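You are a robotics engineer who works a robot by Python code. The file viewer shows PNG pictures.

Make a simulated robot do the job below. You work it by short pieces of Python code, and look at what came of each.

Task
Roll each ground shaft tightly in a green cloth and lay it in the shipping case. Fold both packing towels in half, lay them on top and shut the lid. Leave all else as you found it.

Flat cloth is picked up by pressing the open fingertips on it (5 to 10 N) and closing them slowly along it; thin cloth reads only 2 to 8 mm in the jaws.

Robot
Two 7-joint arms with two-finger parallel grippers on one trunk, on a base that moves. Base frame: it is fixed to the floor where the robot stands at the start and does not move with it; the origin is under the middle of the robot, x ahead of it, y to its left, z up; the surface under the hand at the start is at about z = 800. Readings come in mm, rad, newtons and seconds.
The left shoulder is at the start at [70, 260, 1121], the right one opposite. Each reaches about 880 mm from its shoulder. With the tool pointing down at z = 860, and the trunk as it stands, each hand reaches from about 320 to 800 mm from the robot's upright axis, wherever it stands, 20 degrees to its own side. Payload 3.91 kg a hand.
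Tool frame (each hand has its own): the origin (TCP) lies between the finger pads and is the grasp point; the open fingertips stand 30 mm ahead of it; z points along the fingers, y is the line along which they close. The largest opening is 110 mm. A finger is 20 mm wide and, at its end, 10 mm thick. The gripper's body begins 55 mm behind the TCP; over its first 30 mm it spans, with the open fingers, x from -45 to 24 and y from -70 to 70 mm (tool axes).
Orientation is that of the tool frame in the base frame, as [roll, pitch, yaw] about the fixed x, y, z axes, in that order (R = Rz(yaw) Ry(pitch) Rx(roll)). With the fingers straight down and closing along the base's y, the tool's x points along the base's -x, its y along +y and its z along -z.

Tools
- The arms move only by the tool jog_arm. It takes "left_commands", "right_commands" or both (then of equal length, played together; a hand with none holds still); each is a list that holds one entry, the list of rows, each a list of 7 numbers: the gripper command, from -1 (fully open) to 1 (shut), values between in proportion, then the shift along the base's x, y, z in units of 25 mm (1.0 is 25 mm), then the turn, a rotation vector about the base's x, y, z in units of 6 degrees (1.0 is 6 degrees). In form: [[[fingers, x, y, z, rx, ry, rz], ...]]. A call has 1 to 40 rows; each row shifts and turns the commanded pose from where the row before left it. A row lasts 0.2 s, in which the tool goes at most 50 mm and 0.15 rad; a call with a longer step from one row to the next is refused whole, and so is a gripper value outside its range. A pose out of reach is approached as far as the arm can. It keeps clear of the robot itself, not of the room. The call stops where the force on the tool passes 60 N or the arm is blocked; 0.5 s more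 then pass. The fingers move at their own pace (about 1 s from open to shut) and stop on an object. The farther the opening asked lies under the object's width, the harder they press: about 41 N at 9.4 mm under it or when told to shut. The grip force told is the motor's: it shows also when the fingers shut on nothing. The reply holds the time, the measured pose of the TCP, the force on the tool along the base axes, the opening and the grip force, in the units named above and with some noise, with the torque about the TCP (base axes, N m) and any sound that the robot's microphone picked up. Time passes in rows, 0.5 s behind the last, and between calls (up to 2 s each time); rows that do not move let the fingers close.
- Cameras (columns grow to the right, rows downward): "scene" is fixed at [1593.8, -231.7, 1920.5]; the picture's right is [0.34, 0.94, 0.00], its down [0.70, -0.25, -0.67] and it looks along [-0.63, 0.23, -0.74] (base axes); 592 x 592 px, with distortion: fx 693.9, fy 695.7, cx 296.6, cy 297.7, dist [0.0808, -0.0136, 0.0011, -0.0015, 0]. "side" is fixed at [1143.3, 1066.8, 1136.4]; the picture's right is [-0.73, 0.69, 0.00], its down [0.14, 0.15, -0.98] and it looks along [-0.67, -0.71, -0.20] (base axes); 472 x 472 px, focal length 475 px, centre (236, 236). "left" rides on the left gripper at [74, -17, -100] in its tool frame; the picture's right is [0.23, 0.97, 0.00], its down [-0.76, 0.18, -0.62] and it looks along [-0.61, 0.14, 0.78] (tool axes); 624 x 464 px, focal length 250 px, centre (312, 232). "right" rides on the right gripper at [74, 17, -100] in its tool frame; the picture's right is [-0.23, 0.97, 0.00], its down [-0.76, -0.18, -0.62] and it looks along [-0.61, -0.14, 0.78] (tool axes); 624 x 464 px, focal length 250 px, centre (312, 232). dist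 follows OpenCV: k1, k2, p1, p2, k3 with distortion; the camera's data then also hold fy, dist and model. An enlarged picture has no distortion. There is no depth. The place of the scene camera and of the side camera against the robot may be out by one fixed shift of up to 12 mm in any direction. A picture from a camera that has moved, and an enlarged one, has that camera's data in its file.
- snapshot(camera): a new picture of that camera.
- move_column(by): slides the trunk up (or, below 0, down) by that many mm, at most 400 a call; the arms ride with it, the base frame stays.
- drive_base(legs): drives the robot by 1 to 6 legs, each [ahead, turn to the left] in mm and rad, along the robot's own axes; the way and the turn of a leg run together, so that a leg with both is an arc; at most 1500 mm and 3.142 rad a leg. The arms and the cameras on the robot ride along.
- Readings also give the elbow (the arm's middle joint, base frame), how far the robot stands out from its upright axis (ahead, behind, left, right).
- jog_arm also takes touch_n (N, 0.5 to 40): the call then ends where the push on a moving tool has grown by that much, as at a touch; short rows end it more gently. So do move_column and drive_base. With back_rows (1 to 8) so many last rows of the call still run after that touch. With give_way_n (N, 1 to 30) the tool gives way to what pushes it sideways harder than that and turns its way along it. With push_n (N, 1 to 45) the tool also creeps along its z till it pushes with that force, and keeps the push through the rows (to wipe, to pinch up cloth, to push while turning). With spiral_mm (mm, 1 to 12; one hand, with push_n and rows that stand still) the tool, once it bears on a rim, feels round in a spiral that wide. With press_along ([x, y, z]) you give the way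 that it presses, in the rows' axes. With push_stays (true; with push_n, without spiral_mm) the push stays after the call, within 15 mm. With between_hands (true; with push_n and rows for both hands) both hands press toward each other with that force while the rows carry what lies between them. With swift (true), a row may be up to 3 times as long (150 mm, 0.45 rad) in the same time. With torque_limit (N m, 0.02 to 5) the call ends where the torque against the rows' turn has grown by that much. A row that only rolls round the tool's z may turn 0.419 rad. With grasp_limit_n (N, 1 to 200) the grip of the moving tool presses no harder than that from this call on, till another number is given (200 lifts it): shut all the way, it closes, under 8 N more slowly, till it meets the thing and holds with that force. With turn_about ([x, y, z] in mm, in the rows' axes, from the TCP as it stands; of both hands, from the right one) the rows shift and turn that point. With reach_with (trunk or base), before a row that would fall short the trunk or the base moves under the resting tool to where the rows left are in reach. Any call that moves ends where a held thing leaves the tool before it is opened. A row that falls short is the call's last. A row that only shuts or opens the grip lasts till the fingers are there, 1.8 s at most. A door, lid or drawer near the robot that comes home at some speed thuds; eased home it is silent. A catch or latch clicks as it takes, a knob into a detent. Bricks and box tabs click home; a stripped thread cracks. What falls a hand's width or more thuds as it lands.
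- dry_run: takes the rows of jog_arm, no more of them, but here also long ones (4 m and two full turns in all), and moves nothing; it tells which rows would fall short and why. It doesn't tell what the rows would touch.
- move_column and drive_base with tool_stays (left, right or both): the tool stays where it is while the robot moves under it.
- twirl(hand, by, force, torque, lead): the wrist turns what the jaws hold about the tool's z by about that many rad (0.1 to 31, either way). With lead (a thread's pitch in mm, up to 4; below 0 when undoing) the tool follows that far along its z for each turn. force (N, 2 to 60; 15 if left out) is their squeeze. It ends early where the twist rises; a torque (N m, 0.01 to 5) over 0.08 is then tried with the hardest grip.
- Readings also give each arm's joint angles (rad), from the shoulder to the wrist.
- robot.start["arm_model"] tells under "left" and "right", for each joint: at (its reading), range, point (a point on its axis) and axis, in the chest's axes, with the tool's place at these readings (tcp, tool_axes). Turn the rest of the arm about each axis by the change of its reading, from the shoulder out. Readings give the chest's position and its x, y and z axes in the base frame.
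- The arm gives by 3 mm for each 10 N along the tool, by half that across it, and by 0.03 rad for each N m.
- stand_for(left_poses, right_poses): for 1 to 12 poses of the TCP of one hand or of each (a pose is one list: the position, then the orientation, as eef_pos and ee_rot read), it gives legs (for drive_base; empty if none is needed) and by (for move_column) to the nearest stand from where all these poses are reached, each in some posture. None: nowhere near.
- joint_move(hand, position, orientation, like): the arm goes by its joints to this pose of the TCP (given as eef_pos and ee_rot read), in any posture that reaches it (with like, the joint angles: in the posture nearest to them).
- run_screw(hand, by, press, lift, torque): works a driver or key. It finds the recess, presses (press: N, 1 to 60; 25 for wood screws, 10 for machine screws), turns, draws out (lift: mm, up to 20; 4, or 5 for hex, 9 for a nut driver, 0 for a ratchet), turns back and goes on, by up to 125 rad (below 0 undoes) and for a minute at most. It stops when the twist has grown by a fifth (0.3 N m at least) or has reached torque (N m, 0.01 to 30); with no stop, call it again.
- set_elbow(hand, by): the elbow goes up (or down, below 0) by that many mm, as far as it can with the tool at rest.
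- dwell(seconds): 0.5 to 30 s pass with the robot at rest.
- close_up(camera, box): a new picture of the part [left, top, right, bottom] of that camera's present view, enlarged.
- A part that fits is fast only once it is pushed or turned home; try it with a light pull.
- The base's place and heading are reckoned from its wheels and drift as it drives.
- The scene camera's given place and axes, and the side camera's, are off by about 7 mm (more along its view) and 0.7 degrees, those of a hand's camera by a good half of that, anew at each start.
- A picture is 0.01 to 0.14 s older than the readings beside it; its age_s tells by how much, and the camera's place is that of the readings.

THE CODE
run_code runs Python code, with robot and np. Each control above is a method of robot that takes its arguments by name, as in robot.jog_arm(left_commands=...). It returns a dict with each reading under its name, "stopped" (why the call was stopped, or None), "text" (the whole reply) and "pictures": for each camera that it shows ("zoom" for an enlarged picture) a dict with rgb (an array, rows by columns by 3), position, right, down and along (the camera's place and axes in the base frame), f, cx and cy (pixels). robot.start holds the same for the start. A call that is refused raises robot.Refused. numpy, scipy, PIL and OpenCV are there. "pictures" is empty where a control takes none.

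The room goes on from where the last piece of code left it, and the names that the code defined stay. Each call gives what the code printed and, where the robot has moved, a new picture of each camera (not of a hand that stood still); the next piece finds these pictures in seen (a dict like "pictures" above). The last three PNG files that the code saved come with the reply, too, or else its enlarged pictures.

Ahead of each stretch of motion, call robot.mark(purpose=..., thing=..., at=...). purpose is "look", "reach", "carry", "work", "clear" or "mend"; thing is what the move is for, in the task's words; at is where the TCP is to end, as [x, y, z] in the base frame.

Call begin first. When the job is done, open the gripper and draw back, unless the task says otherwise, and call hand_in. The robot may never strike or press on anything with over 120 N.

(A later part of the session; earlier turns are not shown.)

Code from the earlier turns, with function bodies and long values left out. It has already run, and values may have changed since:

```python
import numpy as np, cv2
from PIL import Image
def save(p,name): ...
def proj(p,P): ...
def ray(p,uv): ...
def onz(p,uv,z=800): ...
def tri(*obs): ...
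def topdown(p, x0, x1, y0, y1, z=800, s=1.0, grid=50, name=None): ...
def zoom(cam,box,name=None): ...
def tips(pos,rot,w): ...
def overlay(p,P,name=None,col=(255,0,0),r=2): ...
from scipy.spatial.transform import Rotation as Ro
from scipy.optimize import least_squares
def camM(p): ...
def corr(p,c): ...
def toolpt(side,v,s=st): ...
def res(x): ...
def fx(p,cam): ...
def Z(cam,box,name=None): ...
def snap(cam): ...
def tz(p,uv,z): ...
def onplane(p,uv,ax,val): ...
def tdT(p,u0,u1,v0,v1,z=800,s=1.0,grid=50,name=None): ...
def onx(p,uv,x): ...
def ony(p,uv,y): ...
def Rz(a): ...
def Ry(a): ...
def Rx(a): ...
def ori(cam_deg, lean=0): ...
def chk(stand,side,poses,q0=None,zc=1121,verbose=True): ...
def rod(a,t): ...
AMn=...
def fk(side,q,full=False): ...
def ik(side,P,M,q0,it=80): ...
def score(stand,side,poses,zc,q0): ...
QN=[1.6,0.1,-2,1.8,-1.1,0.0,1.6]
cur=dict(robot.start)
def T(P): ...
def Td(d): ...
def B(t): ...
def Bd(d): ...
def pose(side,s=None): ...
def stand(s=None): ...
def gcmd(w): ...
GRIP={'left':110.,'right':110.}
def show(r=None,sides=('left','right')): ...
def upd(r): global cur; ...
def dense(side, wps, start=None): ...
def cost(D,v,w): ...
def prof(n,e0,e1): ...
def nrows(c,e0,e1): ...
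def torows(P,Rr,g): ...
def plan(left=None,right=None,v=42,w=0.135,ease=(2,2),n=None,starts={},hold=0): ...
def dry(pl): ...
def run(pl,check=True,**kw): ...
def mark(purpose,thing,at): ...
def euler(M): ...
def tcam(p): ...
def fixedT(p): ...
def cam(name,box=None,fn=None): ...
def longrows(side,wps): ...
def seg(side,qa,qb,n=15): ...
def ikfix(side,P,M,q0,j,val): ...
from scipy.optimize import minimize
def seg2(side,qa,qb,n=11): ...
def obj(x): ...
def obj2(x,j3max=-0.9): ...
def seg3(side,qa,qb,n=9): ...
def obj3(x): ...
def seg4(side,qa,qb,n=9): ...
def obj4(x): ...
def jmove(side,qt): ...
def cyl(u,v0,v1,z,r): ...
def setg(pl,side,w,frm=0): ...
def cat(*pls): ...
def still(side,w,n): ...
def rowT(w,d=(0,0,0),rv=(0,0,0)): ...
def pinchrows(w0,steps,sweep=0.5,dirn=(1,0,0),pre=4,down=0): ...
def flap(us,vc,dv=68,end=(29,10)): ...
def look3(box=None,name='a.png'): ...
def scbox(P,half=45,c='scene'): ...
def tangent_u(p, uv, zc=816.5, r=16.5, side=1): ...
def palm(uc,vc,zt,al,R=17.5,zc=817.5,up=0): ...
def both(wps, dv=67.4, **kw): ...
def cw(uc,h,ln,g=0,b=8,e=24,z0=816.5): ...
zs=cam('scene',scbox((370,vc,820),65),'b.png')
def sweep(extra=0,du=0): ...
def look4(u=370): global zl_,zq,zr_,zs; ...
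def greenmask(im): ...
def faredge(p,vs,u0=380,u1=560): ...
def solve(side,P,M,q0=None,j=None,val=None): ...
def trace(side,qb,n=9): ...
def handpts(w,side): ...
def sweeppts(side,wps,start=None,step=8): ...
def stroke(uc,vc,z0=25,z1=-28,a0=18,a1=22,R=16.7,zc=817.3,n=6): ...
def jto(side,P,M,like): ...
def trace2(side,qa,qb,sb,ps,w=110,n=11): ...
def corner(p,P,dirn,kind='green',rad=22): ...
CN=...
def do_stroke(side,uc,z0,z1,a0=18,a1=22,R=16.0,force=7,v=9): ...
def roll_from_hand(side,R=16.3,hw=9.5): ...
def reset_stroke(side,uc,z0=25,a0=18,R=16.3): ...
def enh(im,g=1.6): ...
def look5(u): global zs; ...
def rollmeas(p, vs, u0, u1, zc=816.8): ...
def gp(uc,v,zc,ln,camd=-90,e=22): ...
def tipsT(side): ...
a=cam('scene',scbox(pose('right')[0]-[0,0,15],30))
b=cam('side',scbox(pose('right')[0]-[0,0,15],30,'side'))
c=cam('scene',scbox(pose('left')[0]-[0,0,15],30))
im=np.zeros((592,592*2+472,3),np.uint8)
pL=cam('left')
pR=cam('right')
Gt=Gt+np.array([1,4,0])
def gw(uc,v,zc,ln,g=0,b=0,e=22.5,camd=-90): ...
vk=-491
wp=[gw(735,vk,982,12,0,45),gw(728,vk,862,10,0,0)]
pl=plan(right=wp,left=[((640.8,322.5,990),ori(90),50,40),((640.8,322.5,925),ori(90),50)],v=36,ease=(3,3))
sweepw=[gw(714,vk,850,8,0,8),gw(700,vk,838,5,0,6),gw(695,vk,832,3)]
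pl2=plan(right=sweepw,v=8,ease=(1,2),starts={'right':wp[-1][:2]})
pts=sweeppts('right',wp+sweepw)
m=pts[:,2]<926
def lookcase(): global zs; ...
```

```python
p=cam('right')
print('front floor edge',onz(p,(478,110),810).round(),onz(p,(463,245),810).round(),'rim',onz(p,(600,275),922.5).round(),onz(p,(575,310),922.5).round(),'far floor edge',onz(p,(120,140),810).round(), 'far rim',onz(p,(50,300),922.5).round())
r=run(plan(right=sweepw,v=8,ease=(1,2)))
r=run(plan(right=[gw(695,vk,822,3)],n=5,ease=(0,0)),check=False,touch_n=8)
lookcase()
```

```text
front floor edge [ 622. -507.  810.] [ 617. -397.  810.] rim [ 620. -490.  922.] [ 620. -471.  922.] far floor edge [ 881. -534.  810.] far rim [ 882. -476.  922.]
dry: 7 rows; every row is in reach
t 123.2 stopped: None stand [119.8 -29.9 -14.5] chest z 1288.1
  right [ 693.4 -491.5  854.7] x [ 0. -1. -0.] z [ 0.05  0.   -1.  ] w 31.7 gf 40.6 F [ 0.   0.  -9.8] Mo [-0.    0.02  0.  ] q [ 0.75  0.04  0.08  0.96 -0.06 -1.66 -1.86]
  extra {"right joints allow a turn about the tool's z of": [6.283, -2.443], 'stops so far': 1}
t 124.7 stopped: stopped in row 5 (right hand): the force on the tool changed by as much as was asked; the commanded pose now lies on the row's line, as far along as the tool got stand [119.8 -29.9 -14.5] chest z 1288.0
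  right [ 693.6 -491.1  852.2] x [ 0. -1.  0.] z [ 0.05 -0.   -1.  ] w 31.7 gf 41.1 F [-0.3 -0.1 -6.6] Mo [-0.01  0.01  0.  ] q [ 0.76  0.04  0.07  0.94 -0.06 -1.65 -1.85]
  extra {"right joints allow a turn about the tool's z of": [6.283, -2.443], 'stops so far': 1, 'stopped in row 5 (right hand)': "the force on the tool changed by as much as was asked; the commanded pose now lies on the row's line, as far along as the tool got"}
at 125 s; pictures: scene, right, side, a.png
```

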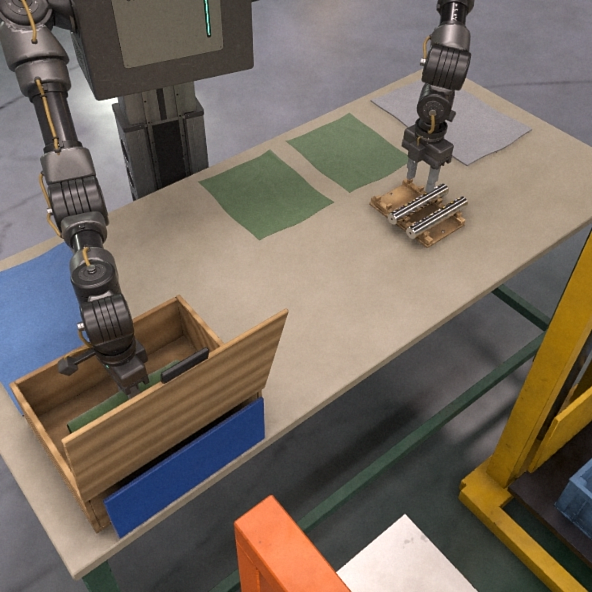

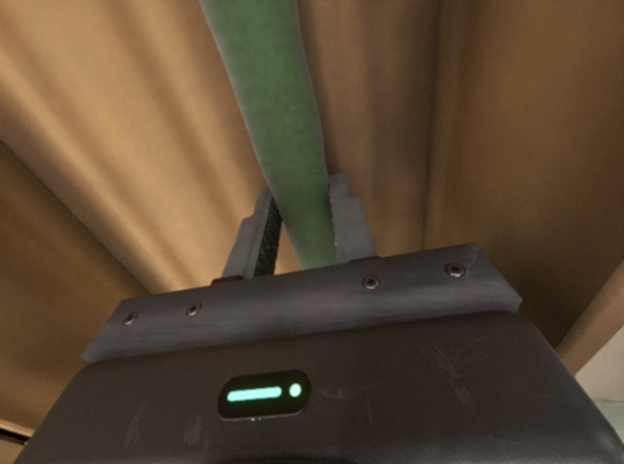

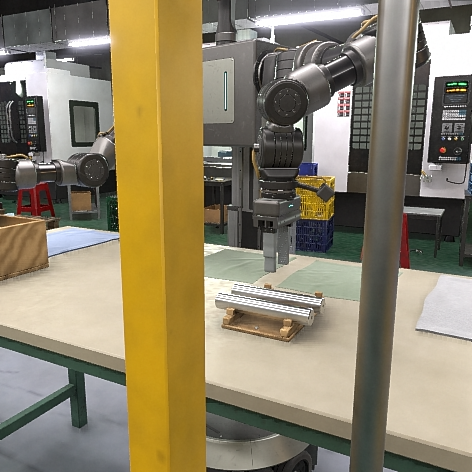

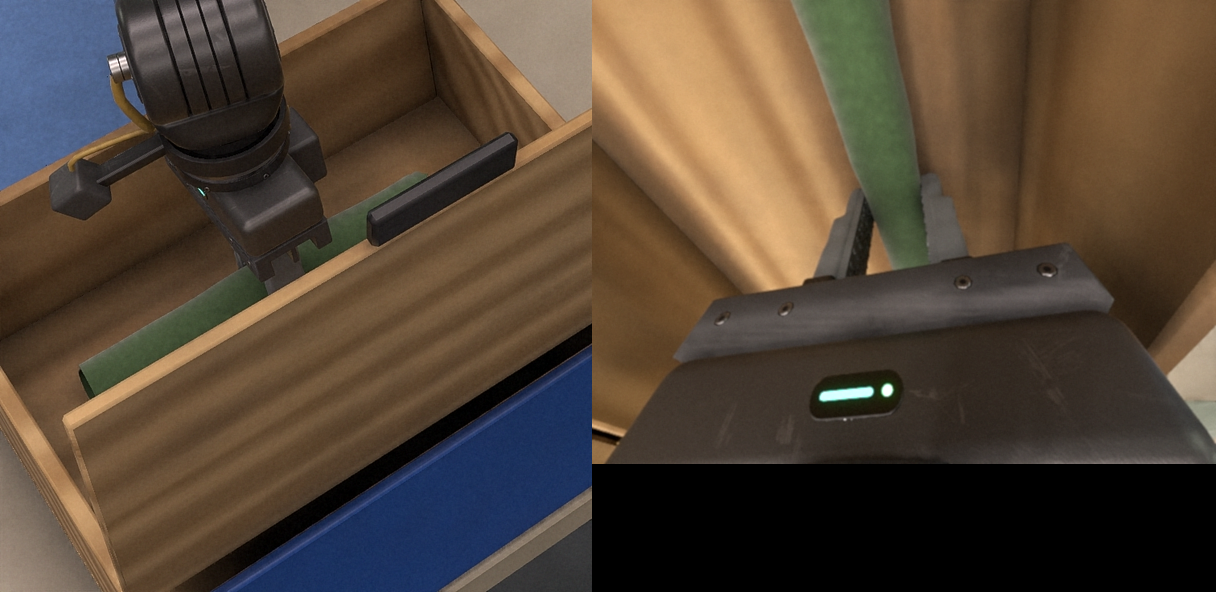

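```python
p=cam('left',[240,0,580,270]); topdown(p,590,740,200,450,z=838,s=3.5,grid=10,name='b.png')
for zc in (1200,1288):
  for sM in [(-150,-20,12),(-180,-30,15),(-200,-60,18),(-160,-120,25)]:
    print('trunk',zc,sM)
    vm=86
    chk(sM,'left',[((330,vm,836),ori(90)),((235,vm+68,830),ori(90)),((395,vm+68,860),ori(90,-15))],q0=QN,zc=zc)
    chk(sM,'right',[((235,vm-68,830),ori(-90)),((395,vm-68,860),ori(-90,-15))],q0=QN,zc=zc)
    for side in('left','right'):
      qq=np.array([1.2,0.4,-1.8,1.9,0.5,-1.15,-1.9])
      for ucx,zt,al in [(335,25,18),(570,-28,22)]:
        P,M=palm(ucx,vm,zt,al,R=16.7,zc=817.3)
        qq,e,er=ikfix(side,Rz(sM[2]).T@(P-[sM[0],sM[1],zc]),Rz(sM[2]).T@M,qq,2,-1.7)
        print('   palm',side,P.round(),qq.round(2),round(e,1),round(er,2))
```

```text
trunk 1200 (-150, -20, 12)
l [330  86 836] err 0 0.00 [ 1.62 -0.05 -2.03  1.51 -1.11  0.08  1.36] margin 0.35 elbow [ 243.  280. 1204.]
l [235 154 830] err 0 0.00 [ 1.63  0.16 -2.08  1.98 -1.09 -0.13  1.56] margin 0.38 elbow [ 227.  359. 1208.]
l [395 154 860] err 0 0.00 [ 1.66 -0.18 -2.32  0.94 -1.13  0.72  0.93] margin 0.23 elbow [ 244.  239. 1213.]
r [235  18 830] err 0 0.00 [ 1.62  0.02 -2.05  1.98 -1.11 -0.14  2.12] margin 0.36 elbow [ 339. -162. 1204.]
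r [395  18 860] err 0 0.00 [ 1.66  0.04 -2.13  1.24 -1.1   0.52  1.43] margin 0.37 elbow [ 341. -171. 1219.]
   palm left [319.  86. 850.] [ 0.61  0.21 -1.73  1.85  1.42 -0.86 -2.98] 18.1 0.06
   palm left [606.  86. 832.] [ 1.08 -0.08 -1.7   0.78  0.14 -0.68 -1.63] 0.0 0.0
   palm right [319.  86. 850.] [ 0.96  0.05 -1.73  1.76 -0.6  -1.99 -0.74] 13.4 0.04
   palm right [606.  86. 832.] [ 1.09  0.02 -1.7   0.9   0.14 -1.09 -1.47] 0.0 0.0
trunk 1200 (-180, -30, 15)
l [330  86 836] err 0 0.00 [ 1.6  -0.14 -2.03  1.29 -1.13  0.15  1.19] margin 0.27 elbow [ 199.  260. 1197.]
l [235 154 830] err 0 0.00 [ 1.63  0.12 -2.06  1.82 -1.09 -0.06  1.41] margin 0.38 elbow [ 182.  354. 1207.]
l [395 154 860] err 6 0.02 [ 1.58 -0.36 -2.55  0.57 -1.15  0.97  0.76] margin 0.02 elbow [ 195.  185. 1179.]
r [235  18 830] err 0 0.00 [ 1.62  0.08 -2.06  1.92 -1.1  -0.11  2.06] margin 0.37 elbow [ 323. -170. 1205.]
r [395  18 860] err 0 0.00 [ 1.66  0.05 -2.17  1.13 -1.11  0.58  1.37] margin 0.36 elbow [ 320. -160. 1216.]
   palm left [319.  86. 850.] [ 0.65  0.15 -1.7   1.79  1.36 -0.93 -2.98] 1.3 0.0
   palm left [606.  86. 832.] [ 1.08 -0.37 -1.7   0.18  0.08 -0.32 -1.59] 4.6 0.0
   palm right [319.  86. 850.] [ 0.46 -0.03 -1.42  1.44  1.45 -0.72 -2.98] 54.0 0.17
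   palm right [606.  86. 832.] [ 1.11  0.02 -1.7   0.78  0.05 -1.01 -1.38] 0.0 0.0
trunk 1200 (-200, -60, 18)
l [330  86 836] err 0 0.00 [ 1.58 -0.18 -2.05  1.13 -1.14  0.21  1.04] margin 0.22 elbow [ 165.  233. 1191.]
l [235 154 830] err 0 0.00 [ 1.62  0.11 -2.05  1.69 -1.09 -0.01  1.25] margin 0.38 elbow [ 142.  340. 1205.]
l [395 154 860] err 23 0.07 [ 1.58 -0.36 -2.55  0.54 -1.11  0.95  0.72] margin 0.02 elbow [ 164.  174. 1178.]
r [235  18 830] err 0 0.00 [ 1.62  0.09 -2.05  1.83 -1.1  -0.07  2.03] margin 0.36 elbow [ 310. -176. 1204.]
r [395  18 860] err 0 0.00 [ 1.64  0.02 -2.22  0.99 -1.11  0.66  1.33] margin 0.35 elbow [ 302. -153. 1210.]
   palm left [319.  86. 850.] [ 0.72  0.2  -1.7   1.75  1.13 -0.95 -2.76] 0.0 0.0
   palm left [606.  86. 832.] [ 1.1  -0.37 -1.7   0.18  0.05 -0.26 -1.6 ] 28.5 0.01
   palm right [319.  86. 850.] [ 0.55 -0.06 -1.43  1.31  1.45 -0.83 -2.93] 55.2 0.15
   palm right [606.  86. 832.] [ 1.13 -0.05 -1.7   0.57 -0.01 -0.91 -1.31] 0.0 0.0
trunk 1200 (-160, -120, 25)
l [330  86 836] err 0 0.00 [ 1.6  -0.14 -2.04  1.25 -1.13  0.17  0.99] margin 0.26 elbow [ 164.  228. 1195.]
l [235 154 830] err 0 0.00 [ 1.62  0.14 -2.06  1.74 -1.09 -0.02  1.14] margin 0.38 elbow [ 125.  330. 1206.]
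l [395 154 860] err 19 0.06 [ 1.59 -0.38 -2.55  0.57 -1.14  0.93  0.62] margin 0.02 elbow [ 173.  149. 1181.]
r [235  18 830] err 0 0.00 [ 1.61  0.04 -2.04  1.87 -1.11 -0.09  2.24] margin 0.36 elbow [ 352. -155. 1203.]
r [395  18 860] err 0 0.00 [ 1.65  0.13 -2.11  1.22 -1.09  0.51  1.56] margin 0.37 elbow [ 366. -187. 1214.]
   palm left [319.  86. 850.] [ 0.72  0.3  -1.7   1.85  0.97 -0.89 -2.67] 0.0 0.0
   palm left [606.  86. 832.] [ 1.08 -0.38 -1.7   0.21  0.06 -0.19 -1.65] 14.2 0.0
   palm right [319.  86. 850.] [ 0.99  0.03 -1.73  1.59 -0.35 -1.99 -0.87] 17.8 0.05
   palm right [606.  86. 832.] [ 1.13  0.05 -1.7   0.81 -0.07 -1.16 -1.21] 0.0 0.0
trunk 1288 (-150, -20, 12)
l [330  86 836] err 0 0.00 [ 1.38 -0.07 -2.    1.3  -1.12 -0.07  1.18] margin 0.34 elbow [ 234.  273. 1205.]
l [235 154 830] err 0 0.00 [ 1.38  0.17 -2.05  1.78 -1.1  -0.28  1.38] margin 0.37 elbow [ 217.  361. 1204.]
l [395 154 860] err 0 0.00 [ 1.45 -0.26 -2.45  0.68 -1.06  0.74  0.86] margin 0.12 elbow [ 236.  210. 1223.]
r [235  18 830] err 0 0.00 [ 1.37  0.04 -2.06  1.78 -1.13 -0.29  1.94] margin 0.34 elbow [ 330. -170. 1199.]
r [395  18 860] err 0 0.00 [ 1.46 -0.01 -2.11  1.02 -1.12  0.43  1.29] margin 0.35 elbow [ 332. -154. 1229.]
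   palm left [319.  86. 850.] [ 0.47  0.18 -1.7   1.61  1.3  -0.72 -2.84] 0.0 0.0
   palm left [606.  86. 832.] [ 0.92 -0.32 -1.7   0.18  0.24 -0.32 -1.64] 13.9 0.01
   palm right [319.  86. 850.] [ 0.81 -0.07 -1.72  1.41 -1.15 -1.99 -0.15] 1.9 0.01
   palm right [606.  86. 832.] [ 0.91 -0.28 -1.7   0.17  0.25 -0.66 -1.48] 2.0 0.0
trunk 1288 (-180, -30, 15)
l [330  86 836] err 0 0.00 [ 1.36 -0.16 -1.98  1.06 -1.15 -0.    1.  ] margin 0.24 elbow [ 189.  247. 1199.]
l [235 154 830] err 0 0.00 [ 1.38  0.12 -2.03  1.62 -1.1  -0.21  1.23] margin 0.36 elbow [ 173.  352. 1205.]
l [395 154 860] err 17 0.05 [ 1.4  -0.35 -2.55  0.47 -1.06  0.85  0.77] margin 0.02 elbow [ 187.  185. 1205.]
r [235  18 830] err 0 0.00 [ 1.38  0.09 -2.04  1.73 -1.11 -0.26  1.88] margin 0.35 elbow [ 314. -176. 1202.]
r [395  18 860] err 0 0.00 [ 1.45 -0.01 -2.16  0.88 -1.12  0.51  1.23] margin 0.35 elbow [ 308. -139. 1226.]
   palm left [319.  86. 850.] [ 0.55  0.16 -1.7   1.53  1.14 -0.75 -2.68] 0.0 0.0
   palm left [606.  86. 832.] [ 0.96 -0.34 -1.71  0.18  0.18 -0.28 -1.64] 46.2 0.03
   palm right [319.  86. 850.] [ 0.48 -0.1  -1.58  1.09  1.45 -0.82 -2.7 ] 36.1 0.07
   palm right [606.  86. 832.] [ 0.95 -0.23 -1.71  0.18  0.19 -0.65 -1.41] 13.0 0.02
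trunk 1288 (-200, -60, 18)
l [330  86 836] err 0 0.00 [ 1.35 -0.22 -1.98  0.85 -1.16  0.06  0.82] margin 0.18 elbow [ 154.  212. 1195.]
l [235 154 830] err 0 0.00 [ 1.38  0.11 -2.01  1.49 -1.1  -0.15  1.08] margin 0.36 elbow [ 134.  335. 1205.]
l [395 154 860] err 34 0.10 [ 1.41 -0.35 -2.55  0.45 -1.03  0.83  0.73] margin 0.02 elbow [ 155.  174. 1207.]
r [235  18 830] err 0 0.00 [ 1.38  0.1  -2.02  1.64 -1.11 -0.22  1.85] margin 0.35 elbow [ 301. -180. 1203.]
r [395  18 860] err 0 0.00 [ 1.44 -0.06 -2.27  0.72 -1.08  0.65  1.22] margin 0.30 elbow [ 285. -127. 1221.]
   palm left [319.  86. 850.] [ 0.61  0.18 -1.7   1.48  0.98 -0.74 -2.53] 0.0 0.0
   palm left [606.  86. 832.] [ 0.98 -0.34 -1.7   0.18  0.14 -0.23 -1.65] 68.8 0.04
   palm right [319.  86. 850.] [ 0.56 -0.16 -1.67  0.92  1.45 -0.97 -2.58] 32.3 0.03
   palm right [606.  86. 832.] [ 0.98 -0.2  -1.71  0.18  0.13 -0.66 -1.36] 27.5 0.03
trunk 1288 (-160, -120, 25)
l [330  86 836] err 0 0.00 [ 1.36 -0.17 -1.98  1.   -1.15  0.02  0.79] margin 0.23 elbow [ 156.  212. 1199.]
l [235 154 830] err 0 0.00 [ 1.39  0.14 -2.01  1.54 -1.1  -0.17  0.97] margin 0.37 elbow [ 118.  324. 1206.]
l [395 154 860] err 30 0.09 [ 1.41 -0.38 -2.55  0.46 -1.07  0.81  0.61] margin 0.02 elbow [ 164.  146. 1207.]
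r [235  18 830] err 0 0.00 [ 1.37  0.05 -2.03  1.67 -1.13 -0.24  2.05] margin 0.34 elbow [ 344. -162. 1199.]
r [395  18 860] err 0 0.00 [ 1.45  0.08 -2.08  0.99 -1.1   0.43  1.42] margin 0.36 elbow [ 354. -171. 1226.]
   palm left [319.  86. 850.] [ 0.61  0.27 -1.7   1.58  0.87 -0.67 -2.51] 0.0 0.0
   palm left [606.  86. 832.] [ 0.96 -0.36 -1.7   0.18  0.15 -0.15 -1.71] 55.5 0.03
   palm right [319.  86. 850.] [ 0.54 -0.38 -1.71  0.51  1.45 -1.06 -2.42] 41.4 0.04
   palm right [606.  86. 832.] [ 0.96 -0.2  -1.7   0.18  0.14 -0.79 -1.31] 9.6 0.01
at 125 s; pictures: b.png
```

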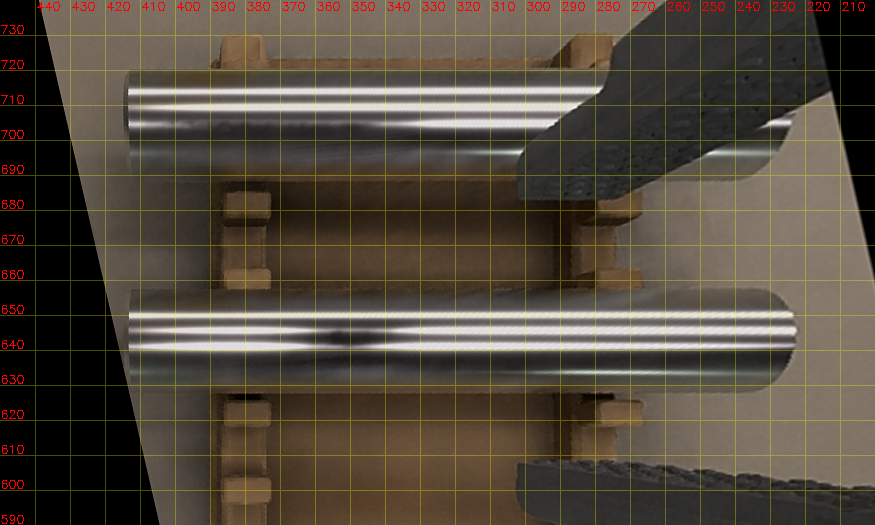

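```python
def ikw(side,P,M,q0,wq=0.25):
    rg=AMn[side]['rg'];mid=rg.mean(1);half=(rg[:,1]-rg[:,0])/2
    q0=np.clip(np.array(q0,float),rg[:,0]+.03,rg[:,1]-.03)
    def f(q):
        p,m=fk(side,q); return np.r_[(P-p)/3,100*Ro.from_matrix(M@m.T).as_rotvec(),0.5*((q-mid)/half)**3,wq*(q-q0)]
    def jac(q):
        p,m,ax,pt=fk(side,q,True); return np.vstack([-np.cross(ax,p-pt).T/3,-100*ax.T,np.diag(1.5*((q-mid)/half)**2/half),wq*np.eye(7)])
    q=least_squares(f,q0,jac,bounds=(rg[:,0]+.02,rg[:,1]-.02),max_nfev=60).x;p,m=fk(side,q)
    return q,np.linalg.norm(P-p),np.linalg.norm(Ro.from_matrix(M@m.T).as_rotvec())
def score2(stand,side,poses,zc,q0,verbose=False):
    u,v,ps=stand;Rb=Rz(ps);rg=AMn[side]['rg'];q=q0;m=9
    for P,M in poses:
        q,e,er=ikw(side,Rb.T@(np.array(P,float)-[u,v,zc]),Rb.T@M,q)
        mm=np.minimum(q-rg[:,0],rg[:,1]-q).min()-e/100-er;m=min(m,mm)
        if verbose: print('  ',side[0],np.round(P),q.round(2),round(mm,2),(Rb@fk(side,q,True)[3][3]+[u,v,zc]).round())
    return m
QD=[0.4,0.1,-0.3,1.4,0,-1.6,-1.5]
def seqR(vm,u0=0): return [((235,vm-68,830),ori(-90)),((375,vm-68,855),ori(-90,-15)),((320+u0,vm-68,840),ori(-90,-15)),((310+u0,vm,900),ori(-30,40)),palm(315+u0,vm,25,18),palm(450+u0,vm,-28,22),palm(560+u0,vm,-28,22),((540+u0,vm,840),ori(-90,10))]
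def seqL(vm): return [((325,vm,836),ori(90)),((235,vm+68,830),ori(90)),((375,vm+68,855),ori(90,-15))]
out=[]
for zc in (1290,1360,1425):
  for u in (-120,-50,20,90):
    for v in (-30,80,190,300):
      for ps in (-30,-15,0,15):
        a=score2((u,v,ps),'right',seqR(86),zc,QD)
        b=score2((u,v,ps),'left',seqL(86),zc,QN) if a>-0.3 else -9
        out.append((min(a,b),a,b,zc,u,v,ps))
out.sort(reverse=True)
for o in out[:20]: print(np.round(o,2))
```

```text
[   0.13    0.13    0.17 1425.     90.    300.    -30.  ]
[   0.08    0.08    0.09 1425.     90.    190.      0.  ]
[   0.07    0.07    0.1  1425.     20.    190.      0.  ]
[   0.05    0.05    0.16 1425.     90.    190.    -15.  ]
[   0.03    0.03    0.3  1425.     20.    -30.     15.  ]
[   0.03    0.03    0.17 1425.     90.    190.    -30.  ]
[   0.03    0.13    0.03 1425.     20.    300.    -15.  ]
[   0.02    0.02    0.07 1425.    -50.    190.      0.  ]
[   0.02    0.1     0.02 1425.     90.    300.    -15.  ]
[   0.02    0.13    0.02 1425.     90.    190.     15.  ]
[   0.02    0.02    0.15 1360.   -120.    -30.     15.  ]
[  -0.02   -0.02   -0.01 1425.    -50.     80.     15.  ]
[  -0.02   -0.02    0.28 1360.    -50.    190.    -15.  ]
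[  -0.03   -0.03    0.24 1360.     20.     80.    -15.  ]
[  -0.03   -0.03    0.01 1360.   -120.    190.      0.  ]
[  -0.04   -0.04    0.3  1425.     20.     80.      0.  ]
[  -0.04   -0.04    0.31 1360.    -50.     80.      0.  ]
[  -0.06   -0.06    0.22 1360.     20.    300.    -30.  ]
[  -0.06   -0.06    0.05 1360.    -50.    300.    -15.  ]
[  -0.09   -0.09    0.33 1360.   -120.     80.      0.  ]
at 125 s; pictures: none, as the robot has not moved
```

```python
for zc,s_ in [(1425,(20,-30,15)),(1425,(90,190,0)),(1425,(60,0,0)),(1360,(-120,-30,15))]:
    print(zc,s_); score2(s_,'right',seqR(86),zc,QD,True); score2(s_,'left',seqL(86),zc,QN,True)
```

```text
1425 (20, -30, 15)
   r [235  18 830] [-0.04  0.11 -1.15  1.7   0.41 -1.59 -0.57] 0.42 [ 156. -277. 1046.]
   r [375  18 855] [ 0.08 -0.15 -0.52  1.48  0.38 -1.82 -1.15] 0.18 [ 190. -180. 1056.]
   r [320  18 840] [-0.03 -0.12 -0.62  1.54  0.44 -1.78 -1.12] 0.23 [ 154. -197. 1051.]
   r [310  86 900] [ 0.58 -0.01 -1.85  1.64 -0.17 -1.84 -0.39] 0.16 [ 340. -178. 1105.]
   r [300.  86. 851.] [ 0.51 -0.32 -2.27  1.02 -0.53 -1.98 -0.22] 0.03 [ 269.  -88. 1108.]
   r [486.  86. 833.] [ 0.76 -0.23 -2.33  0.89 -0.27 -1.51 -0.44] 0.17 [ 355.  -98. 1148.]
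   r [596.  86. 833.] [ 0.73 -0.22 -2.25  0.5   0.15 -1.14 -0.9 ] 0.18 [ 347. -102. 1140.]
   r [540  86 840] [ 0.47 -0.13 -0.65  0.98 -0.19 -1.32 -0.47] 0.28 [ 321. -150. 1103.]
   l [325  86 836] [ 0.98  0.03 -2.02  1.51 -1.07 -0.56  1.21] 0.4 [ 322.  302. 1204.]
   l [235 154 830] [ 0.85  0.29 -1.98  1.79 -1.09 -0.8   1.18] 0.38 [ 261.  386. 1171.]
   l [375 154 855] [ 1.09  0.07 -1.98  1.25 -1.16 -0.11  0.96] 0.3 [ 341.  321. 1239.]
1425 (90, 190, 0)
   r [235  18 830] [-0.41  0.43 -0.85  2.02  0.36 -1.43 -1.  ] 0.49 [  38. -206. 1092.]
   r [375  18 855] [-0.14  0.08 -0.43  1.8   0.37 -1.91 -1.5 ] 0.1 [ 135.  -86. 1046.]
   r [320  18 840] [-0.26  0.12 -0.48  1.86  0.41 -1.83 -1.48] 0.18 [  88. -100. 1053.]
   r [310  86 900] [-0.56  0.11 -0.93  2.03  1.07 -0.56 -2.92] 0.08 [ -26.  -86. 1095.]
   r [300.  86. 851.] [-0.48  0.14 -1.07  1.41  1.12  0.23 -2.86] 0.14 [  -1.  -95. 1082.]
   r [486.  86. 833.] [-0.05  0.15 -1.15  1.29  1.03 -0.19 -2.73] 0.27 [ 153.  -99. 1047.]
   r [596.  86. 833.] [ 0.24  0.13 -1.31  1.05  0.96 -0.37 -2.46] 0.51 [ 259.  -91. 1059.]
   r [540  86 840] [ 0.11 -0.1  -0.52  1.44  0.7  -1.39 -1.75] 0.3 [ 230.  -18. 1056.]
   l [325  86 836] [ 0.77 -0.31 -1.92  1.23 -1.23 -0.69  1.56] 0.09 [ 396.  306. 1165.]
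   l [235 154 830] [ 0.67 -0.2  -2.03  1.55 -1.33 -0.87  1.85] 0.14 [ 376.  348. 1130.]
   l [375 154 855] [ 0.96 -0.14 -1.93  1.31 -1.19 -0.26  1.46] 0.26 [ 457.  369. 1203.]
1425 (60, 0, 0)
   r [235  18 830] [-0.02  0.11 -1.3   1.7   0.33 -1.59 -0.6 ] 0.42 [ 130. -270. 1045.]
   r [375  18 855] [ 0.07 -0.19 -0.7   1.43  0.29 -1.82 -1.14] 0.19 [ 179. -168. 1060.]
   r [320  18 840] [-0.03 -0.14 -0.8   1.51  0.34 -1.78 -1.1 ] 0.23 [ 140. -186. 1053.]
   r [310  86 900] [ 0.57 -0.12 -1.98  1.63 -0.29 -1.81 -0.35] 0.2 [ 321. -186. 1105.]
   r [300.  86. 851.] [ 0.48 -0.38 -2.42  1.1  -0.67 -1.99 -0.13] -0.11 [ 267. -101. 1109.]
   r [486.  86. 833.] [ 0.72 -0.38 -2.54  0.86 -0.12 -1.45 -0.58] 0.02 [ 337. -104. 1148.]
   r [596.  86. 833.] [ 0.63 -0.38 -2.37  0.4   0.27 -1.02 -1.06] -0.03 [ 315. -100. 1135.]
   r [540  86 840] [ 0.47 -0.27 -0.84  0.88 -0.16 -1.27 -0.54] 0.13 [ 310. -138. 1114.]
   l [325  86 836] [ 0.92  0.16 -2.06  1.74 -1.08 -0.72  1.56] 0.38 [ 423.  292. 1186.]
   l [235 154 830] [ 0.72  0.37 -2.01  1.94 -1.11 -1.01  1.51] 0.36 [ 359.  370. 1143.]
   l [375 154 855] [ 1.02  0.34 -1.95  1.64 -1.11 -0.3   1.28] 0.36 [ 436.  360. 1224.]
1360 (-120, -30, 15)
   r [235  18 830] [ 0.08  0.02 -0.78  1.74  0.31 -1.79 -0.83] 0.21 [  61. -234.  984.]
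   r [375  18 855] [ 0.4  -0.19 -0.31  1.26  0.31 -1.93 -1.25] 0.08 [ 160. -141. 1031.]
   r [320  18 840] [ 0.27 -0.16 -0.43  1.4   0.4  -1.94 -1.24] 0.06 [ 119. -159. 1010.]
   r [310  86 900] [ 0.67  0.13 -1.55  1.71 -0.04 -1.75 -0.82] 0.26 [ 249. -219. 1064.]
   r [300.  86. 851.] [ 0.82 -0.14 -2.14  1.31 -0.46 -1.9  -0.42] 0.1 [ 246. -122. 1094.]
   r [486.  86. 833.] [ 0.95 -0.1  -2.19  0.91 -0.08 -1.31 -0.76] 0.3 [ 283. -127. 1129.]
   r [596.  86. 833.] [ 0.86 -0.26 -2.13  0.18  0.   -0.76 -0.91] 0.02 [ 235.  -76. 1114.]
   r [540  86 840] [ 0.91 -0.25 -0.4   0.3  -0.12 -1.09 -0.76] 0.15 [ 283.  -84. 1160.]
   l [325  86 836] [ 1.21 -0.09 -2.    1.2  -1.08 -0.2   1.06] 0.31 [ 230.  267. 1215.]
   l [235 154 830] [ 1.17  0.17 -2.    1.63 -1.1  -0.43  1.18] 0.37 [ 202.  363. 1200.]
   l [375 154 855] [ 1.28 -0.25 -2.34  0.64 -1.09  0.53  0.78] 0.15 [ 239.  214. 1237.]
at 125 s; pictures: none, as the robot has not moved
```

```python
P,M=pose('right')
rel={'right_commands':[[rowT(35),rowT(40),rowT(45)]]}
up=plan(right=[(P+[0,0,45],ori(-90,3),45,15),((700,-485,985),ori(-90,14),45)],v=28,ease=(2,2))
for row in up['right_commands'][0]: row[0]=gcmd(45)
a=cat(rel,up); n=len(a['right_commands'][0])
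b=plan(left=[((642.7,324.3,858),ori(90),50)],n=n-4,ease=(2,3)); b['left_commands'][0]+=[rowT(38),rowT(0),rowT(0),rowT(0)]
mark('clear','rolled shaft',(700,-485,985))
r=run({**a,**b})
lookcase()
```

```text
dry: 10 rows; every row is in reach
t 127.7 stopped: None stand [119.8 -29.9 -14.5] chest z 1287.3
  right [ 700.7 -484.8  983.3] x [-0. -1. -0.] z [ 0.24  0.   -0.97] w 44.4 gf 0.0 F [0.1 0.1 0. ] Mo [-0.02  0.02  0.  ] q [ 0.76 -0.01  0.17  1.35 -0.1  -1.88 -1.86]
  left [642.4 324.7 858.5] x [-0.  1. -0.] z [ 0. -0. -1.] w 29.3 gf 40.7 F [2.6 0.5 1.2] Mo [ 0.03 -0.06  0.  ] q [ 1.5   1.12 -2.11  1.77 -0.98 -0.14  0.87]
  extra {"left joints allow a turn about the tool's z of": [3.84, -2.094], "right joints allow a turn about the tool's z of": [1.396, -1.92], 'stops so far': 1}
at 128 s; pictures: scene, right, left, side, a.png
```

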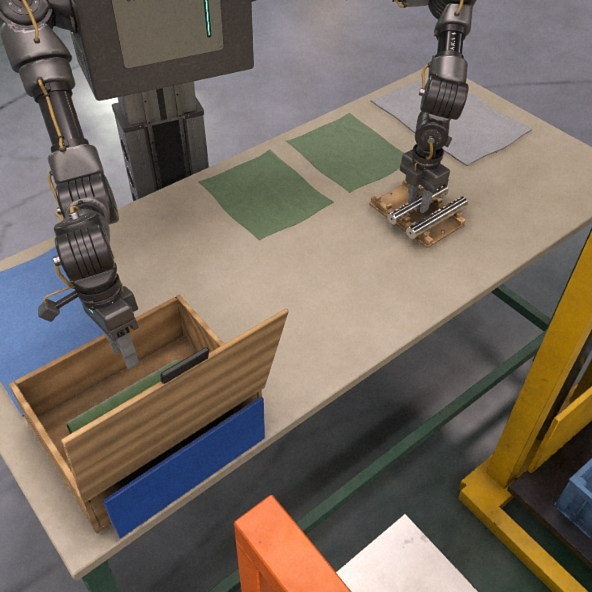

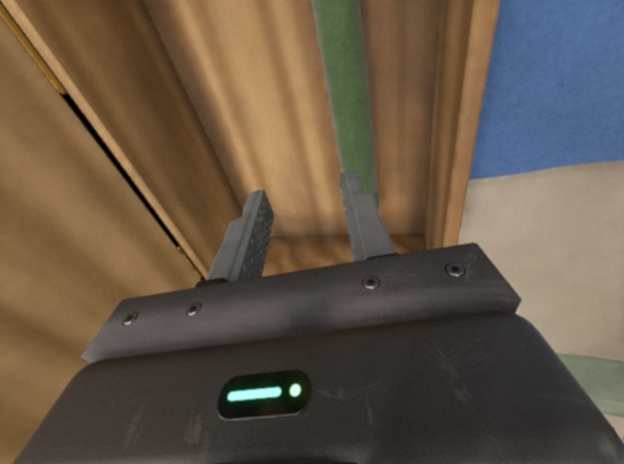

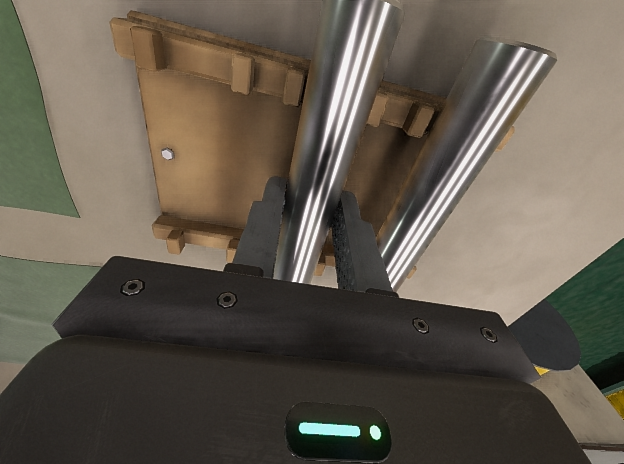

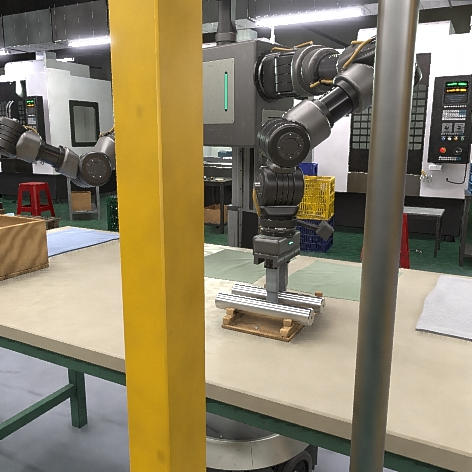

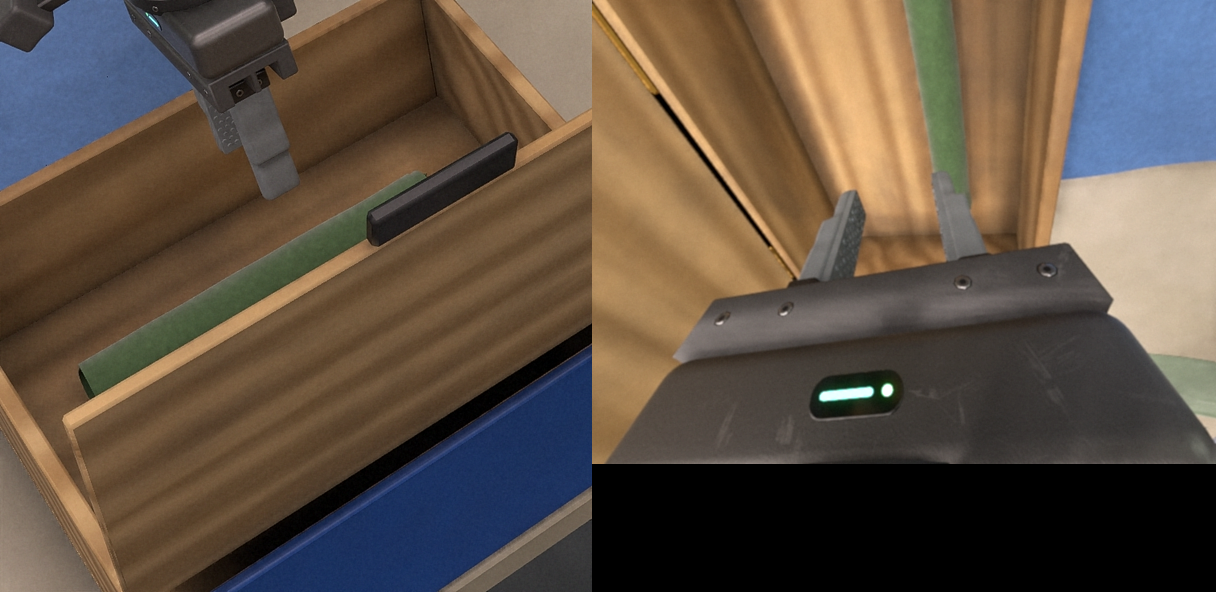

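```python
def relpose(P,M,sT):
    # the pose that, from the present stand, becomes (P,M) after the base has gone to stand sT
    s=stand();Rr=Rz(s[2]-sT[2]);o=np.array([sT[0],sT[1],0]);return Rr@(np.array(P,float)-o)+[s[0],s[1],0],Rr@M
SM=(-190,-150,18.6); vm=86
Pr,Mr=relpose((240,vm-68-110,900+166),ori(-90),SM);print(Pr)
qq,e,er=solve('right',Pr,Mr,[2.0,0.4,-2.1,2.0,-1.1,0.2,1.6]);print(qq.round(2),e)
s_=stand(); trace2('right',np.array(cur['right_joint angles']),qq,np.array([s_[0],s_[1],cur['chest position'][2]]),s_[2],45)
Pl,Ml=relpose((320,vm,915),ori(90),SM);print(Pl)
```

```text
[ 511.50970533 -216.49438619 1066.        ]
[ 2.01  0.17 -2.    2.08 -1.07  0.21  2.19] 0.003472868461371885
    [ 702. -482.  983.] [ 0.24  0.   -0.97] [-0.97  0.   -0.24] lowest [ 677. -492.  946.] elbow [ 396. -373. 1035.]
    [ 780. -450. 1106.] [ 0.57 -0.19 -0.8 ] [-0.8   0.08 -0.59] lowest [ 772. -444. 1061.] elbow [ 425. -380. 1073.]
    [ 824. -379. 1229.] [ 0.83 -0.21 -0.51] [-0.5   0.1  -0.86] lowest [ 835. -373. 1185.] elbow [ 448. -386. 1112.]
    [ 830. -277. 1327.] [ 0.97 -0.05 -0.22] [-0.21  0.13 -0.97] lowest [ 761. -290. 1275.] elbow [ 465. -391. 1153.]
    [ 801. -163. 1379.] [ 0.98  0.21 -0.04] [-0.08  0.2  -0.98] lowest [ 747. -185. 1314.] elbow [ 477. -396. 1194.]
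    [ 751.  -62. 1376.] [ 0.87  0.49 -0.02] [-0.16  0.24 -0.96] lowest [ 705.  -94. 1310.] elbow [ 484. -400. 1236.]
    [ 694.    4. 1324.] [ 0.71  0.69 -0.18] [-0.39  0.17 -0.91] lowest [ 645.  -40. 1267.] elbow [ 487. -404. 1277.]
    [ 640.   18. 1243.] [ 0.53  0.73 -0.44] [-0.67  0.04 -0.74] lowest [ 640.   35. 1200.] elbow [ 484. -408. 1318.]
    [ 595.  -21. 1158.] [ 0.36  0.59 -0.72] [-0.9  -0.   -0.45] lowest [ 579.  -12. 1117.] elbow [ 477. -413. 1358.]
    [ 555. -106. 1094.] [ 0.19  0.32 -0.93] [-0.97  0.18 -0.13] lowest [ 527. -100. 1058.] elbow [ 466. -417. 1397.]
    [ 512. -216. 1066.] [-0.  0. -1.] [-0.84  0.55  0.  ] lowest [ 533. -243. 1036.] elbow [ 449. -422. 1435.]
[ 675.8190265  -111.20218811  915.        ]
at 128 s; pictures: none, as the robot has not moved
```

```python
for Pv,ln in [((620,-380,985),30),((560,-300,930),25),((560,-300,960),40),((520,-230,900),0)]:
    print(Pv,ln); qq=np.array(cur['right_joint angles'])
    for j3 in np.arange(0,-2.2,-0.35):
        qq,e,er=solve('right',Pv,ori(-90,ln),qq,2,j3); s_=stand()
        print('   ',qq.round(2),round(e,1),round(er,2),(Rz(s_[2])@fk('right',qq,True)[3][3]+[s_[0],s_[1],1287]).round())
dry(plan(right=[((600,-350,990),ori(-90,25),45,50),(Pr-[0,0,150],Mr,34)]))
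dry(plan(right=[((600,-350,990),ori(-90,25),45,50),(Pr,Mr,34)]))
```

```text
(620, -380, 985) 30
    [ 0.39 -0.1   0.    1.98  0.08 -1.86 -1.88] 0.0 0.0 [ 298. -305.  951.]
    [ 0.45  0.12 -0.35  1.96  0.72 -1.89 -2.12] 0.0 0.0 [ 297. -380.  960.]
    [ 0.59  0.3  -0.7   1.92  1.27 -1.97 -2.3 ] 0.0 0.0 [ 316. -447.  996.]
    [ 0.7   0.4  -0.97  1.94  1.45 -1.99 -2.22] 9.5 0.05 [ 328. -481. 1025.]
    [ 0.81  0.48 -1.22  2.01  1.45 -1.99 -1.98] 25.9 0.11 [ 338. -508. 1055.]
    [ 0.96  0.53 -1.49  2.09  1.45 -1.99 -1.74] 43.2 0.17 [ 354. -528. 1092.]
    [ 1.11  0.55 -1.79  2.18  1.45 -1.94 -1.48] 60.7 0.23 [ 370. -542. 1132.]
(560, -300, 930) 25
    [ 0.17 -0.23 -0.    2.09 -0.42 -1.86 -1.45] 0.0 0.0 [ 234. -239.  929.]
    [ 0.21  0.02 -0.35  2.09  0.17 -1.85 -1.62] 0.0 0.0 [ 227. -325.  923.]
    [ 0.35  0.23 -0.7   2.08  0.73 -1.88 -1.78] 0.0 0.0 [ 250. -401.  944.]
    [ 0.55  0.36 -1.05  2.06  1.21 -1.93 -1.9 ] 0.0 0.0 [ 291. -455.  984.]
    [ 0.74  0.42 -1.36  2.06  1.45 -1.97 -1.84] 6.6 0.03 [ 327. -484. 1026.]
    [ 0.88  0.45 -1.62  2.13  1.45 -1.97 -1.6 ] 22.0 0.08 [ 351. -500. 1061.]
    [ 1.03  0.45 -1.9   2.2   1.45 -1.92 -1.35] 37.7 0.14 [ 376. -509. 1097.]
(560, -300, 960) 40
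    [ 0.08 -0.23 -0.    2.23 -0.4  -1.64 -1.49] 0.0 0.0 [ 202. -232.  922.]
    [ 0.12  0.05 -0.35  2.23  0.16 -1.64 -1.61] 0.0 0.0 [ 194. -326.  915.]
    [ 0.27  0.27 -0.7   2.22  0.68 -1.64 -1.71] 0.0 0.0 [ 218. -409.  936.]
    [ 0.47  0.41 -1.05  2.22  1.13 -1.66 -1.79] 0.0 0.0 [ 260. -466.  975.]
    [ 0.69  0.48 -1.39  2.21  1.45 -1.69 -1.78] 1.7 0.01 [ 305. -500. 1022.]
    [ 0.9   0.52 -1.72  2.25  1.45 -1.68 -1.5 ] 11.6 0.04 [ 339. -523. 1070.]
    [ 1.11  0.51 -2.05  2.29  1.45 -1.65 -1.21] 20.9 0.07 [ 374. -530. 1120.]
(520, -230, 900) 0
    [ 0.14 -0.29 -0.08  1.88 -0.54 -1.99 -1.22] 39.4 0.13 [ 229. -214.  933.]
    [ 0.18 -0.12 -0.36  1.89 -0.09 -1.99 -1.37] 37.0 0.11 [ 229. -269.  924.]
    [ 0.26  0.03 -0.65  1.89  0.37 -1.99 -1.52] 37.9 0.12 [ 243. -325.  928.]
    [ 0.38  0.15 -0.94  1.89  0.78 -1.99 -1.63] 40.7 0.15 [ 265. -370.  942.]
    [ 0.5   0.25 -1.23  1.92  1.12 -1.99 -1.67] 42.7 0.21 [ 289. -409.  964.]
    [ 0.67  0.32 -1.57  2.01  1.42 -1.99 -1.64] 45.3 0.27 [ 322. -445.  999.]
    [ 0.83  0.35 -1.83  2.14  1.45 -1.99 -1.4 ] 54.0 0.3 [ 351. -465. 1034.]
dry: 12 rows; right hand would fall short: row 7, 8, 9, 10, 11, 12 (row 7: joint 6 at its end (1 is at the shoulder); short by 27.0 mm and 0.122 rad; another posture of the arm reaches the last pose; with reach_with the robot looks for a place from which the rows are in reach)
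dry: 12 rows; right hand would fall short: row 6, 7, 8, 9, 10, 11, 12 (row 6: joint 6 at its end (1 is at the shoulder); short by 25.0 mm and 0.07 rad; another posture of the arm reaches the last pose; with reach_with the robot looks for a place from which the rows are in reach)
at 128 s; pictures: scene, side
```

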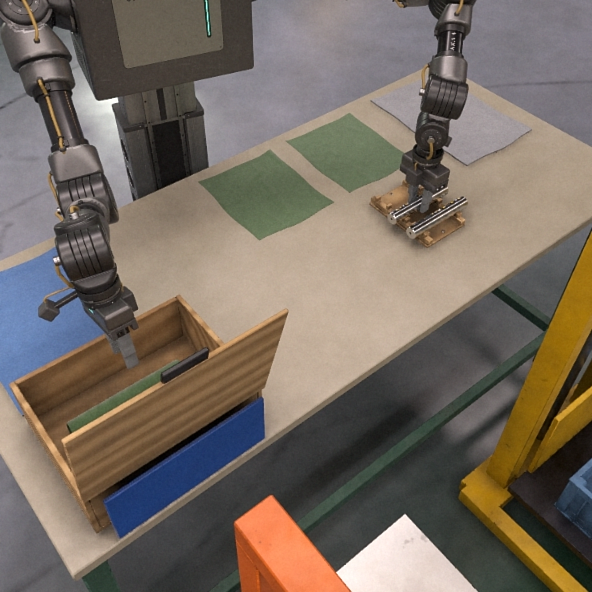

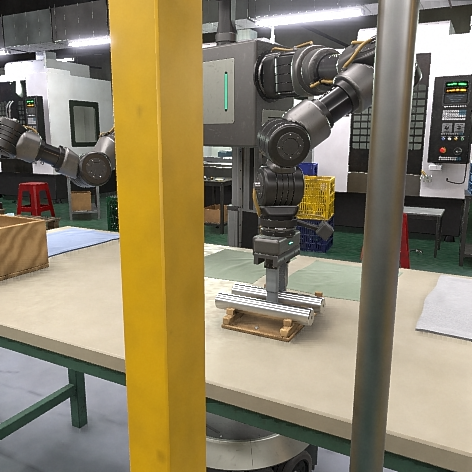

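```python
def obst(pts):
    # penetration (mm) of points into table, case and open lid, each grown by a margin
    u,v,z=pts.T
    pen=np.maximum(0,845-z)*(u>150)
    inv=np.minimum(np.minimum(-295-v,v+680),1e9)
    pen=pen+np.maximum(0,np.minimum(np.minimum(inv,u-580),945-z))
    pen=pen+np.maximum(0,np.minimum(np.minimum(inv,u-(845+0.25*(z-922))),1235-z))
    rk=np.minimum(np.minimum(v-200,445-v),np.minimum(u-520,760-u)); pen=pen+np.maximum(0,np.minimum(rk,880-z))
    return pen
def seg5(side,qa,qb,sb,ps,w=45,n=9):
    Rb=Rz(ps);Ps=[];Zs=[];pen=0;hp=handpts(w,side)[::2];an=0;mp=None
    for s in np.linspace(0,1,n):
        p,m,ax,pt=fk(side,qa+(qb-qa)*s,True);P=Rb@p+sb;M=Rb@m;Ps.append(P);Zs.append(M[:,2])
        arm=pt[3:6]@Rb.T+sb-[0,0,50]
        pen=max(pen,obst(np.vstack([hp@M.T+P,arm])).max())
        if mp is not None: an+=np.arccos(np.clip((np.trace(M@mp.T)-1)/2,-1,1-1e-9))
        mp=M
    Ps=np.array(Ps);Pa,Pb=Ps[0],Ps[-1]
    t=np.clip((Ps-Pa)@(Pb-Pa)/max((Pb-Pa)@(Pb-Pa),1e-9),0,1)
    return np.linalg.norm(Ps-Pa-t[:,None]*(Pb-Pa),axis=1).max(),Ps[:,2].min()-min(Pa[2],Pb[2]),pen,np.linalg.norm(np.diff(Ps,axis=0),axis=1).sum(),an,np.linalg.norm(np.diff(np.array(Zs),axis=0),axis=1).sum()
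def findvia(side,qa,qb,sb,ps,seeds,w=45):
    rg=AMn[side]['rg'];res=[]
    def ob(x):
        qs=[qa]+list(x.reshape(-1,7))+[qb];c=0
        for a,b in zip(qs[:-1],qs[1:]):
            dev,zm,pen,Ln,an,zl=seg5(side,a,b,sb,ps,w)
            c+=Ln+30*an+120*zl+20*np.linalg.norm(b-a)+0.3*max(0,dev-160)**2+0.3*max(0,-35-zm)**2+0.5*pen**2
        return c
    for x0 in seeds:
        x0=np.array(x0,float).ravel();nv=len(x0)//7;lo_=np.tile(rg[:,0]+.15,nv);hi_=np.tile(rg[:,1]-.15,nv)
        s=minimize(ob,np.clip(x0,lo_,hi_),method='L-BFGS-B',bounds=list(zip(lo_,hi_)),options=dict(maxiter=80)); res.append((s.fun,s.x.reshape(-1,7)))
    res.sort(key=lambda a:a[0]);Rb=Rz(ps)
    for f,xs in res[:3]:
        print('cost',round(f));a=qa
        for xq in list(xs)+[qb]:
            p,m=fk(side,xq);print('   ',xq.round(2),(Rb@p+sb).round(),(Rb@m[:,2]).round(2),np.round(seg5(side,a,xq,sb,ps,w),1));a=xq
    return res
s_=stand();sb=np.array([s_[0],s_[1],cur['chest position'][2]]);qa=np.array(cur['right_joint angles'])
Pr2=np.array([500,-230,940.]);qb,e,er=solve('right',Pr2,Mr,[2.0,0.4,-2.1,2.0,-1.1,0.2,1.6]);print(qb.round(2),e)
res_=findvia('right',qa,qb,sb,s_[2],[[0.8,0.3,-0.7,1.2,-1.3,-1.2,0],[0.6,0.5,-1.2,1.6,-1.2,-1.5,-0.3],[1.0,0.1,-1.0,0.8,-0.8,-0.8,0]])
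```

```text
[ 1.69  0.18 -2.07  2.01 -1.09 -0.09  2.1 ] 0.003418418327971439
cost 1012
    [ 0.86  0.22 -1.25  1.63 -1.32 -1.51  0.94] [ 643. -252.  883.] [ 0.68 -0.31 -0.67] [109.4   0.    0.3 366.8   0.9   0.8]
    [ 1.69  0.18 -2.07  2.01 -1.09 -0.09  2.1 ] [ 500. -230.  940.] [-0.  0. -1.] [ 82.    0.    0.3 242.7   1.2   1.1]
cost 1057
    [ 1.02  0.28 -1.06  1.52 -1.32 -1.46  0.6 ] [ 726. -345.  982.] [ 0.68 -0.43 -0.59] [ 93.2   0.    0.4 261.    0.8   0.8]
    [ 1.69  0.18 -2.07  2.01 -1.09 -0.09  2.1 ] [ 500. -230.  940.] [-0.  0. -1.] [116.3   0.    0.4 368.8   1.4   1.3]
cost 1057
    [ 1.02  0.28 -1.06  1.52 -1.32 -1.46  0.6 ] [ 726. -345.  982.] [ 0.68 -0.43 -0.59] [ 93.2   0.    0.4 261.1   0.8   0.8]
    [ 1.69  0.18 -2.07  2.01 -1.09 -0.09  2.1 ] [ 500. -230.  940.] [-0.  0. -1.] [116.3   0.    0.4 368.8   1.4   1.3]
at 128 s; pictures: none, as the robot has not moved
```

```python
mark('clear','rolled shaft',Pr2)
for qt in [res_[1][1][0],qb]:
    r=jmove('right',qt)
    assert np.abs(np.array(r['right_joint angles'])-qt).max()<0.5 and not r['stopped']
GRIP['left']=0
P,M=pose('left')
mark('carry','ground shaft',(320,vm,836))
pl=plan(left=[(P+[0,0,62],M,0,30),(Pl+[-25,20,0],Ml,0)],right=[(Pr2+[-10,-25,0],Mr,30)],ease=(3,3))
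r=run(pl)
```

```text
t 130.8 stopped: None stand [119.8 -29.9 -14.5] chest z 1288.3
  right [ 725.6 -345.5  982.6] x [-0.32 -0.9   0.28] z [ 0.68 -0.43 -0.59] w 44.4 gf 0.1 F [0.6 0.4 0.6] Mo [-0.    0.09 -0.08] q [ 1.01  0.28 -1.05  1.52 -1.27 -1.47  0.56]
  extra {'stops so far': 1}
t 133.3 stopped: None stand [119.8 -29.9 -14.5] chest z 1288.8
  right [ 499.8 -230.2  941. ] x [-0.54 -0.84  0.  ] z [ 0. -0. -1.] w 44.4 gf 0.1 F [0.1 0.1 0. ] Mo [0.   0.01 0.  ] q [ 1.68  0.18 -2.06  2.   -1.1  -0.09  2.1 ]
  extra {'stops so far': 1}
dry: 14 rows; every row is in reach
t 136.4 stopped: None stand [119.8 -29.9 -14.5] chest z 1289.4
  left [650.6 -91.4 914.8] x [0.55 0.84 0.  ] z [ 0.  0. -1.] w 29.3 gf 40.3 F [-0.1  0.3 -9.4] Mo [-0.04 -0.01 -0.01] q [ 1.54  0.13 -1.94  1.47 -1.2   0.    1.02]
  right [ 490.8 -256.   939.9] x [-0.55 -0.84  0.  ] z [-0. -0. -1.] w 30.5 gf 0.1 F [ 0.2 -0.1  0. ] Mo [0.01 0.02 0.01] q [ 1.68  0.25 -2.08  2.05 -1.1  -0.12  2.07]
  extra {"left joints allow a turn about the tool's z of": [4.363, -2.094], "right joints allow a turn about the tool's z of": [0.873, -5.061], 'stops so far': 1}
at 136 s; pictures: scene, right, left, side
```

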